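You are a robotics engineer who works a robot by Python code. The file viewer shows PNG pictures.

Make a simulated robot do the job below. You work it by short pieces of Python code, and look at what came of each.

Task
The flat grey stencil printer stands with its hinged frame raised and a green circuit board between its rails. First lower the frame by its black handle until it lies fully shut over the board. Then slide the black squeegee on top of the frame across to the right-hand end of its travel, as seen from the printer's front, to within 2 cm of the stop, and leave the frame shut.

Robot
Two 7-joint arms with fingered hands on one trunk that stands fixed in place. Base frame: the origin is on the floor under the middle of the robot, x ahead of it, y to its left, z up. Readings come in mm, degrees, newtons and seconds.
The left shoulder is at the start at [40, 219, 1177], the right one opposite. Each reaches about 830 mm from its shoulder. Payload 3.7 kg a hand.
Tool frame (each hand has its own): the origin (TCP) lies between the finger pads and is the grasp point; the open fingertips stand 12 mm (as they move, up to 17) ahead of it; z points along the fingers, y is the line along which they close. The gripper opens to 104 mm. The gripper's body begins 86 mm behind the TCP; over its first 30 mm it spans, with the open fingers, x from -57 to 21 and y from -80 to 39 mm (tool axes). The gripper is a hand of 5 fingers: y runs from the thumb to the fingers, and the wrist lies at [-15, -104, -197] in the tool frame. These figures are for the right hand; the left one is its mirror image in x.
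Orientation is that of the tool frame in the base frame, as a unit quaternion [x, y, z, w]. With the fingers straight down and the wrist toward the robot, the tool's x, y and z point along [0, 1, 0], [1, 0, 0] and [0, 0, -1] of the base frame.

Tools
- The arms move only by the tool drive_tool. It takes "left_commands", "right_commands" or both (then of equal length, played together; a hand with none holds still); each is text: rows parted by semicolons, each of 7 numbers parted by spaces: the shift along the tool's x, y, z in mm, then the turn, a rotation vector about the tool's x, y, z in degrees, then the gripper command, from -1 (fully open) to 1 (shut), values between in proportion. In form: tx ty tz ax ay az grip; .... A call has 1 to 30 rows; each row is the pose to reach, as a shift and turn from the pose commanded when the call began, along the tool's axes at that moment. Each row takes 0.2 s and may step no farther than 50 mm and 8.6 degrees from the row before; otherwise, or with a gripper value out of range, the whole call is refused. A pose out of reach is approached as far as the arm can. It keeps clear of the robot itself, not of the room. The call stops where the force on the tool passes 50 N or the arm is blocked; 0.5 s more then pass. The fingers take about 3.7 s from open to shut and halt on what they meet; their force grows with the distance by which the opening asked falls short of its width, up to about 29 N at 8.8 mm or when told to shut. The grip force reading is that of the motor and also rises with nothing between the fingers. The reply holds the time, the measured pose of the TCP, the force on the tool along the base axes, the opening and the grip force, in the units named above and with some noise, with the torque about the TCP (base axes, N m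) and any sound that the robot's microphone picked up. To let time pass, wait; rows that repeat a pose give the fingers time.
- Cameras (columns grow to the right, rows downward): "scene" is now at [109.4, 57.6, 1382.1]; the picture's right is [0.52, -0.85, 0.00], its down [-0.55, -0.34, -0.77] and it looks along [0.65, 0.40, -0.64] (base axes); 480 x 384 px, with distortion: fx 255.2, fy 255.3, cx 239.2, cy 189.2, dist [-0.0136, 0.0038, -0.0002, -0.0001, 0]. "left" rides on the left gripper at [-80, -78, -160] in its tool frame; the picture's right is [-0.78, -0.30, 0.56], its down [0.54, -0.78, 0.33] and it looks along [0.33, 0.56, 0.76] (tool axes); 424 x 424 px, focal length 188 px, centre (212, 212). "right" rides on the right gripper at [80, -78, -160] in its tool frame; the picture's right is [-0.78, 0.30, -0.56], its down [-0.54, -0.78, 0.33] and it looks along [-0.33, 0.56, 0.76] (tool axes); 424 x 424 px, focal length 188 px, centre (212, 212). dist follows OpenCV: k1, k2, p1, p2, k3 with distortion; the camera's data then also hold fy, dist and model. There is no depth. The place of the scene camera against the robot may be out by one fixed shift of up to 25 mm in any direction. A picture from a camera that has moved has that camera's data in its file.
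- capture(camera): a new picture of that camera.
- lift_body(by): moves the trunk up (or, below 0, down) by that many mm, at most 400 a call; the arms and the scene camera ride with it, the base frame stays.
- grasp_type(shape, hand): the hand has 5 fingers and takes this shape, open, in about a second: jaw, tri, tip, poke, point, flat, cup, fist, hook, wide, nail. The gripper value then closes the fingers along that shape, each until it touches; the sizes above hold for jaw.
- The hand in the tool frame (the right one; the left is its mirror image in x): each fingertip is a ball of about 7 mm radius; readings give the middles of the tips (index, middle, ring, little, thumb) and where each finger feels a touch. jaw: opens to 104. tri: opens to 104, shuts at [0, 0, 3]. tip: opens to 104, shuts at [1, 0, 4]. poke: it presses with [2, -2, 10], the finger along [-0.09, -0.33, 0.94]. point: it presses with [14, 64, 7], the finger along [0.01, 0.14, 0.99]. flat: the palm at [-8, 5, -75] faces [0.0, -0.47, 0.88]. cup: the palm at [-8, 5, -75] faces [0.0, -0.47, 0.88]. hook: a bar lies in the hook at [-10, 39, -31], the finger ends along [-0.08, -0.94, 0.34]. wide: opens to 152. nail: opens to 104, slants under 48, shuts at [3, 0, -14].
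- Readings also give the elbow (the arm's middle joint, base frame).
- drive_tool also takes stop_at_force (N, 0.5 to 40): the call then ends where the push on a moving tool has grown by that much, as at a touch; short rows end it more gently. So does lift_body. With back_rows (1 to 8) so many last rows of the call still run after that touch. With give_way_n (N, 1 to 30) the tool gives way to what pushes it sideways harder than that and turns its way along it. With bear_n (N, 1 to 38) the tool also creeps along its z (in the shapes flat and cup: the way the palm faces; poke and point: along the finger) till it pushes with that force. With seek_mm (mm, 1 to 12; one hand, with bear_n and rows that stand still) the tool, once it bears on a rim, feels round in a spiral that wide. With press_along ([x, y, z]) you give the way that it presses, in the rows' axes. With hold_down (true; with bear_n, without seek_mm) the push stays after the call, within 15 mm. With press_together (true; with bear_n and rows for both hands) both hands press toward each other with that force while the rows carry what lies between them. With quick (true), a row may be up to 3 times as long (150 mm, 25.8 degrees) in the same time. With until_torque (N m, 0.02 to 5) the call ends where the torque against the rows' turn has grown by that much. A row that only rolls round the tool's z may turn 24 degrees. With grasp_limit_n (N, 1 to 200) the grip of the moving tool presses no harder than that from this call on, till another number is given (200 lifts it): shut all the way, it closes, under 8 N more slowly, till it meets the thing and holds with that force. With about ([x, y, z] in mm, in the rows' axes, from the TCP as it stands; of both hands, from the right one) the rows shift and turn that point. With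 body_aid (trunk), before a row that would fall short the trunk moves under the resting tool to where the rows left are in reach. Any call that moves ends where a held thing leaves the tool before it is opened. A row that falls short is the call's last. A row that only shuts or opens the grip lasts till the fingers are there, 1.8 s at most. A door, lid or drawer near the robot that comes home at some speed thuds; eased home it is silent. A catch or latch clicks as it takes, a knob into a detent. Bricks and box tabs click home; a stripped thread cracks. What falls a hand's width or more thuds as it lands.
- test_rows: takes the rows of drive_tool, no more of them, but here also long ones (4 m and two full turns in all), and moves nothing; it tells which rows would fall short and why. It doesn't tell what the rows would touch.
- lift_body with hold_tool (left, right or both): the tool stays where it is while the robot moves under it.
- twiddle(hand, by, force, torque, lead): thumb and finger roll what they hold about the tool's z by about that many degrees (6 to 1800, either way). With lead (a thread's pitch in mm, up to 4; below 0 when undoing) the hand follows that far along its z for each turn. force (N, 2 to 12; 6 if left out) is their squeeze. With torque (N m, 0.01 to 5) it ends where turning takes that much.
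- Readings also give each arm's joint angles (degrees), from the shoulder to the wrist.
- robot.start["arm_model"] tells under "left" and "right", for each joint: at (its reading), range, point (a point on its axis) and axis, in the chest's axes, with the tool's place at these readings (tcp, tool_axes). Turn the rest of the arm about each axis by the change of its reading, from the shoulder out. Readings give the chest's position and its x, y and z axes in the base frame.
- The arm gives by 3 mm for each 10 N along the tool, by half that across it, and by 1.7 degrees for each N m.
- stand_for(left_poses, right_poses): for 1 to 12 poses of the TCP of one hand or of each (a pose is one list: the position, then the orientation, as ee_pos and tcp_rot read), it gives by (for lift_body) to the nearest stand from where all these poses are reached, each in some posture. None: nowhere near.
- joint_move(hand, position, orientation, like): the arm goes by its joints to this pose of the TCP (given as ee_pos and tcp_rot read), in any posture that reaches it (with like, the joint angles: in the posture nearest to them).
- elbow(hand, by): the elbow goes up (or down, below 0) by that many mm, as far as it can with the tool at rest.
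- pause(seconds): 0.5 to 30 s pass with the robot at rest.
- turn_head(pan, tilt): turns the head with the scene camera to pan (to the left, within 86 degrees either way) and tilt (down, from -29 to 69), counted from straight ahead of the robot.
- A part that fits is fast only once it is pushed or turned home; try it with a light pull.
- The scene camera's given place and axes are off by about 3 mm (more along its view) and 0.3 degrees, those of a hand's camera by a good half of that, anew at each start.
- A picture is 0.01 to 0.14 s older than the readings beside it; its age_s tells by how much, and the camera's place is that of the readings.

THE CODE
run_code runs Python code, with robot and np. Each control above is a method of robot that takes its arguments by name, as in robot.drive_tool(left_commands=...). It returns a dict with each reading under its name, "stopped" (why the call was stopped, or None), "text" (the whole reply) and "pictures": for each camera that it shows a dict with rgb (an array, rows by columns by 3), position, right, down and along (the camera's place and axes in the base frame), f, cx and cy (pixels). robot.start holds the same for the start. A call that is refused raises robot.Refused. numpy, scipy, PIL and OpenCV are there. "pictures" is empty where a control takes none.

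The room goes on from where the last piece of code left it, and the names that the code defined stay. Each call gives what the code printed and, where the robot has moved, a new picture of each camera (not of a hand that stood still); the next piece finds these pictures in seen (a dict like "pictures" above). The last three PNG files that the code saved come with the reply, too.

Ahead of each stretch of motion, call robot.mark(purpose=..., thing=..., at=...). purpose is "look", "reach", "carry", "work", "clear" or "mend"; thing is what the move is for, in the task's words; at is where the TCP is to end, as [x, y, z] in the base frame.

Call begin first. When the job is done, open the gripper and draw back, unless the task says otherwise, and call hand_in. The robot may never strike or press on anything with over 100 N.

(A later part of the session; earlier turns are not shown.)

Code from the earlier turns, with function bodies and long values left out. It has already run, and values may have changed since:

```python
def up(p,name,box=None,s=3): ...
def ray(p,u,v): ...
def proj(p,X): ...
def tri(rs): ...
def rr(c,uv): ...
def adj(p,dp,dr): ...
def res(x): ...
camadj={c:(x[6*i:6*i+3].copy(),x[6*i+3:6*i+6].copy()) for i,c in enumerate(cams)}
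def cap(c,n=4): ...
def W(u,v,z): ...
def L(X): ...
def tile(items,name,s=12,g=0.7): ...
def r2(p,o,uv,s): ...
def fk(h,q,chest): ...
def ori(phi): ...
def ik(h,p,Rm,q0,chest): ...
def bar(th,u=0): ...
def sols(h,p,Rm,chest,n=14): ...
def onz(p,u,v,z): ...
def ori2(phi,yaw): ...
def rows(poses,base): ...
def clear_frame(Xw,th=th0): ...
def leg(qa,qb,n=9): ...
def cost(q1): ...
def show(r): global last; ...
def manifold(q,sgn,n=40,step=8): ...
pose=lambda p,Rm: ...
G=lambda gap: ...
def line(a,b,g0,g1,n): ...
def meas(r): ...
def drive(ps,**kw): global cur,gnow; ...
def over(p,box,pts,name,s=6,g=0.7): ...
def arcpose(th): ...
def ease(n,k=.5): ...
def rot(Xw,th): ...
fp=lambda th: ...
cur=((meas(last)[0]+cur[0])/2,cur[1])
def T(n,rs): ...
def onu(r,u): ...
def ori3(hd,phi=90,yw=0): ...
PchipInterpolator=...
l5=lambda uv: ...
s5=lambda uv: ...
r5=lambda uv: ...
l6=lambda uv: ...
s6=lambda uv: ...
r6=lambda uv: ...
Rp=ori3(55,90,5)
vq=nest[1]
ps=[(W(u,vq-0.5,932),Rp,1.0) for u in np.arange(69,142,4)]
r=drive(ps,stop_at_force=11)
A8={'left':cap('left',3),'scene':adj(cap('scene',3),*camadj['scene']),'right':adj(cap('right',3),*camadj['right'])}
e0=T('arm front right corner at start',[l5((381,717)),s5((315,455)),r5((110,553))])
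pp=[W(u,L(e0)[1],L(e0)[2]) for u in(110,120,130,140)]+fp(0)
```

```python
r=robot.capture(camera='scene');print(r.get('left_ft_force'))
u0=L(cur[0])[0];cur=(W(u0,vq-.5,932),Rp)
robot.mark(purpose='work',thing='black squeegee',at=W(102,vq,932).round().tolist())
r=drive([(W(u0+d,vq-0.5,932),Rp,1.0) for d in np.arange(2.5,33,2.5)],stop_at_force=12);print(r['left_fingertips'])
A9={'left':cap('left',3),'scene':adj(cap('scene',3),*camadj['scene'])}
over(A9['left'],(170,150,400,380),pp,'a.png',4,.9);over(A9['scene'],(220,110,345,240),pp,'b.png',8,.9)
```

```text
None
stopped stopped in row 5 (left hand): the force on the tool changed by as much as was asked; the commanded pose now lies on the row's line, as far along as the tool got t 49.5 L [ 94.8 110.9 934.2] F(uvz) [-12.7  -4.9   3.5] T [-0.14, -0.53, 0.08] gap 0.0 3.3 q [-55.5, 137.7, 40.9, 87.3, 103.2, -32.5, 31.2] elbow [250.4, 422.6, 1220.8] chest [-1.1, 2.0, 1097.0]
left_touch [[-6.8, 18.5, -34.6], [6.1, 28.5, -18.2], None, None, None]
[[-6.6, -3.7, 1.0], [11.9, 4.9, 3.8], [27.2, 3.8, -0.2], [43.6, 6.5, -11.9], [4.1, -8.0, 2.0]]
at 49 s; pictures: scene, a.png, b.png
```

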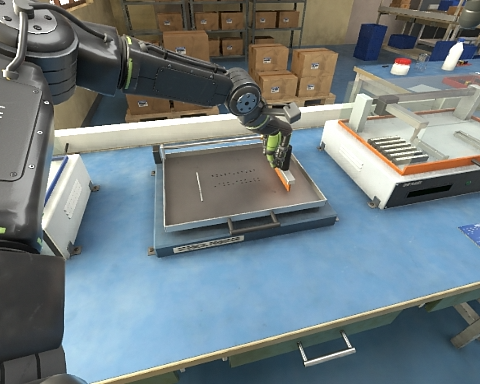

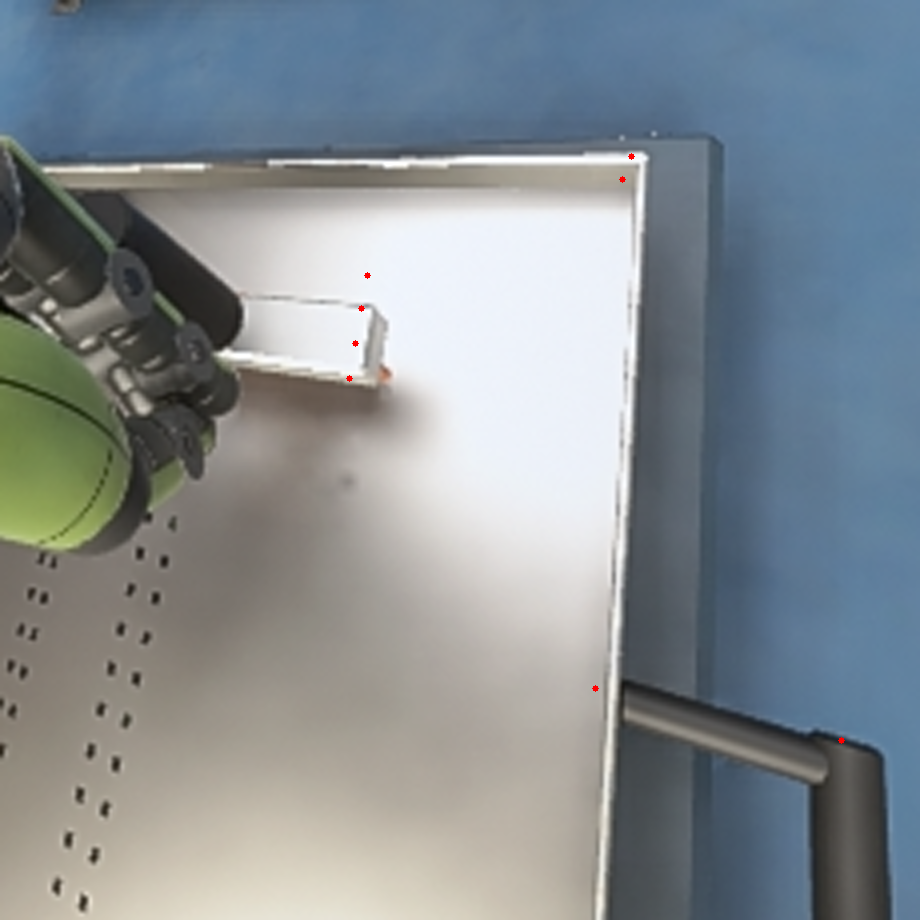

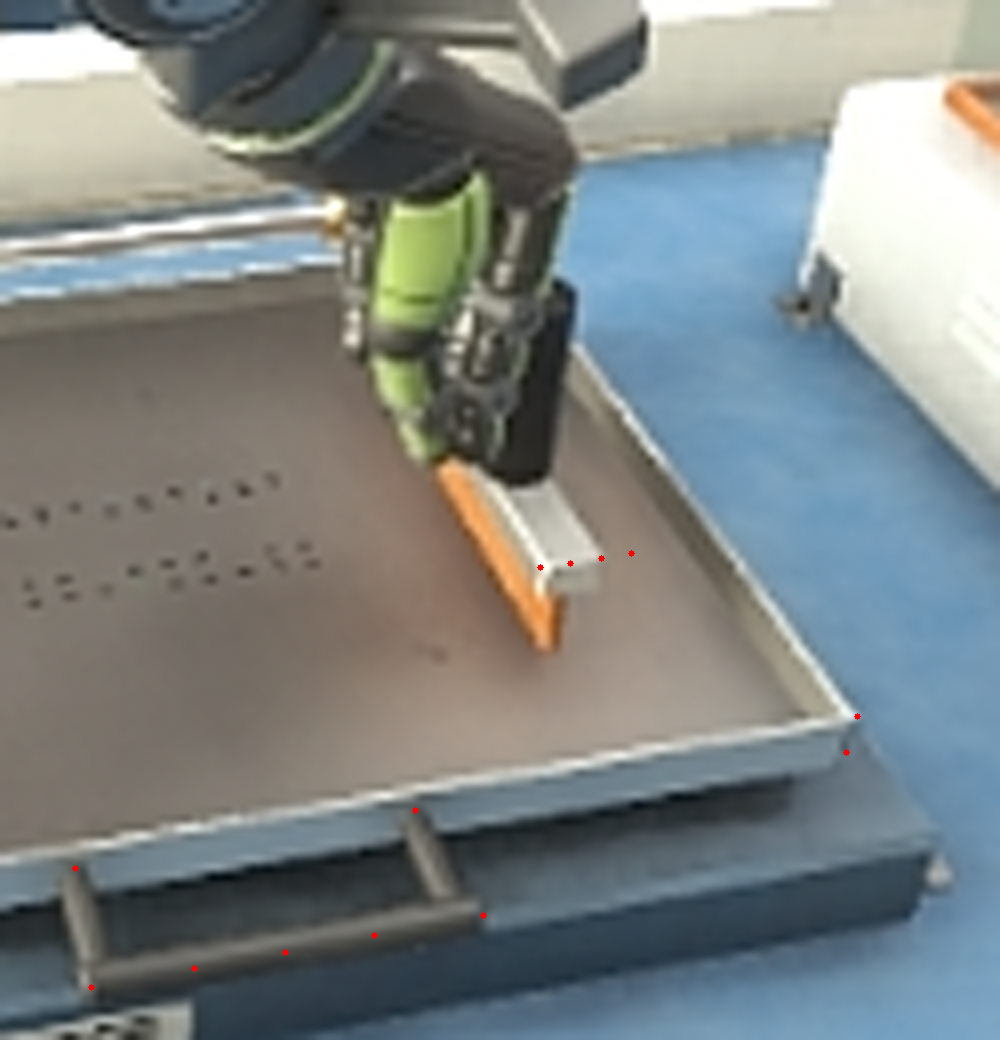

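```python
cur=(cur[0],Rp)
way=np.array([L(cur[0]),[76,107,938],[62,100,985],[35,85,1045],[0,60,1085]])
f=PchipInterpolator([0,3,6,10,15],way)
ps=[(W(*f(i)),Rp,1.0 if i<6 else -1.0) for i in range(1,16)]+[(W(*way[-1]),Rp,-1.0)]*6
robot.mark(purpose='clear',thing='black squeegee',at=ps[-1][0].round().tolist())
r=drive(ps)
A10={'left':cap('left',3),'scene':adj(cap('scene',3),*camadj['scene']),'right':adj(cap('right',3),*camadj['right'])}
over(A10['scene'],(140,120,345,265),pp,'b.png',6,.8);over(A10['left'],(150,150,424,424),pp,'a.png',4,.9)
```

```text
stopped None t 54.3 L [   1.9   62.9 1084.4] F(uvz) [-0.1 -0.1  0.3] T [0.0, 0.02, -0.02] gap 98.2 0.0 q [-28.6, 124.8, 42.4, 100.3, 110.1, -56.5, 26.9] elbow [143.6, 473.3, 1257.3] chest [0.6, 0.7, 1095.9]
at 54 s; pictures: scene, left, b.png, a.png
```

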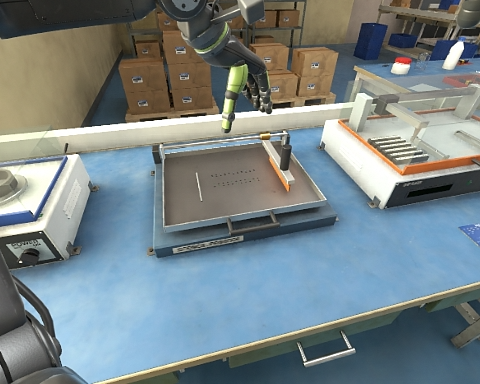

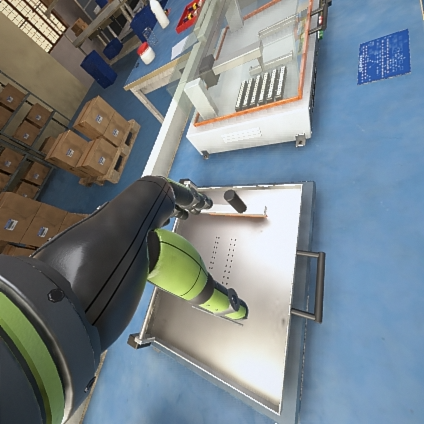

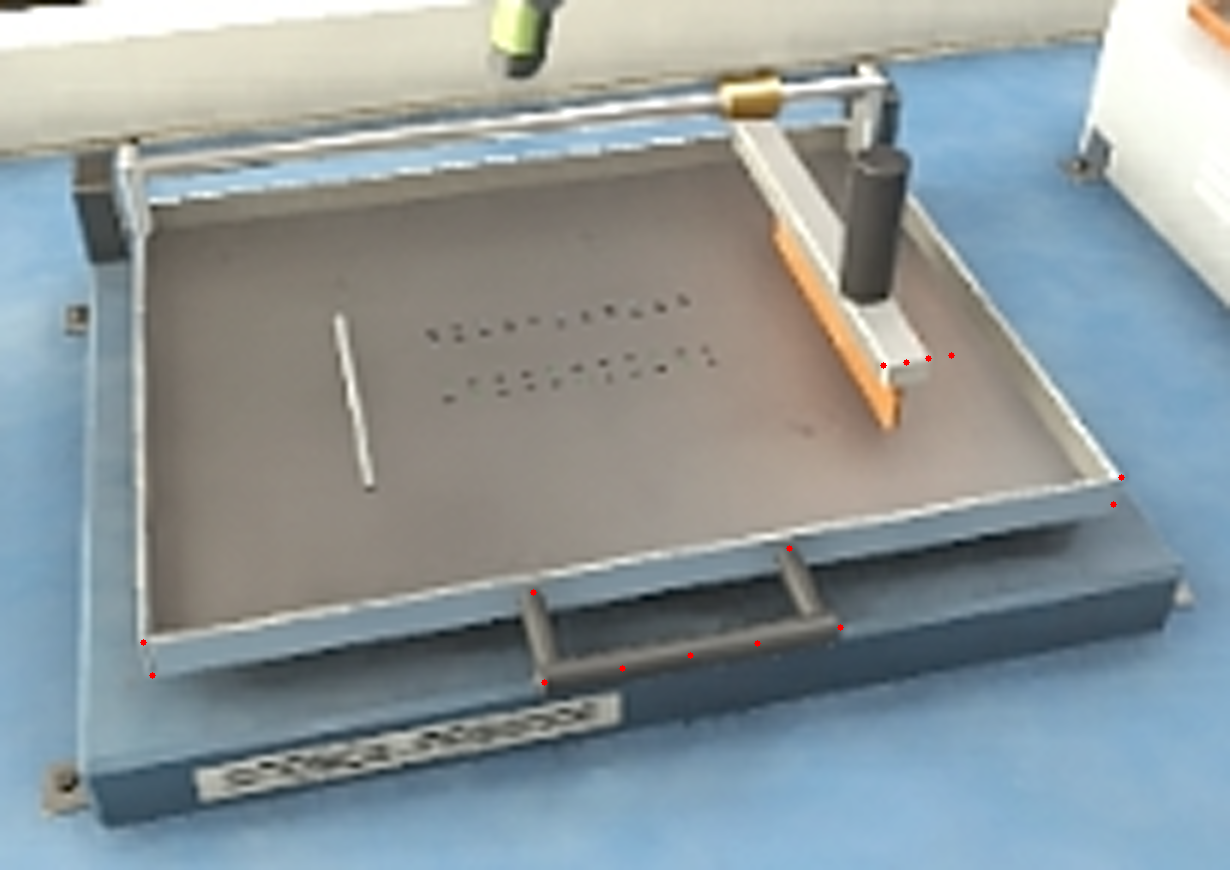

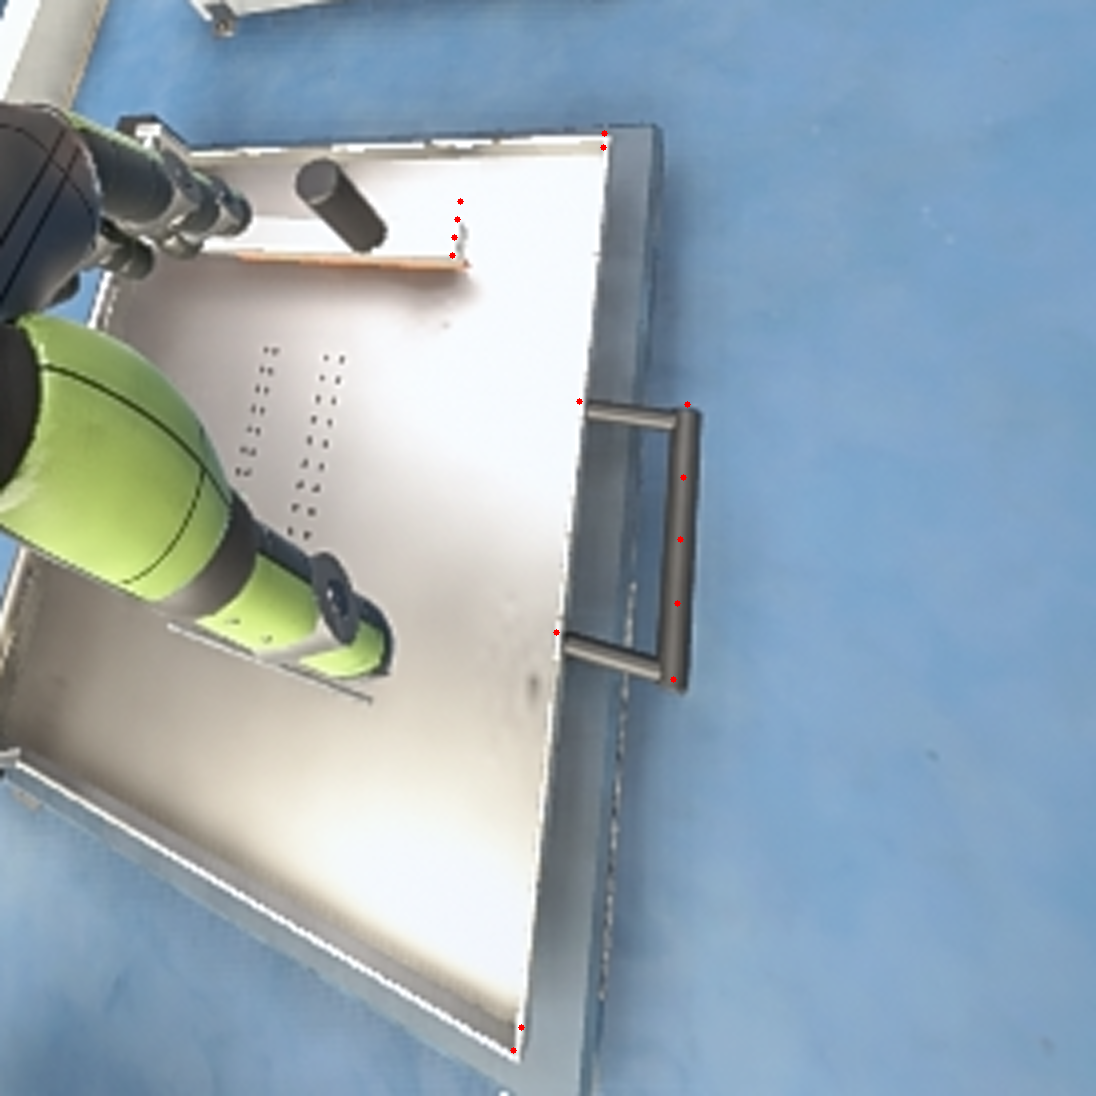

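Request:
hand_in()

```text
Handed in.
```

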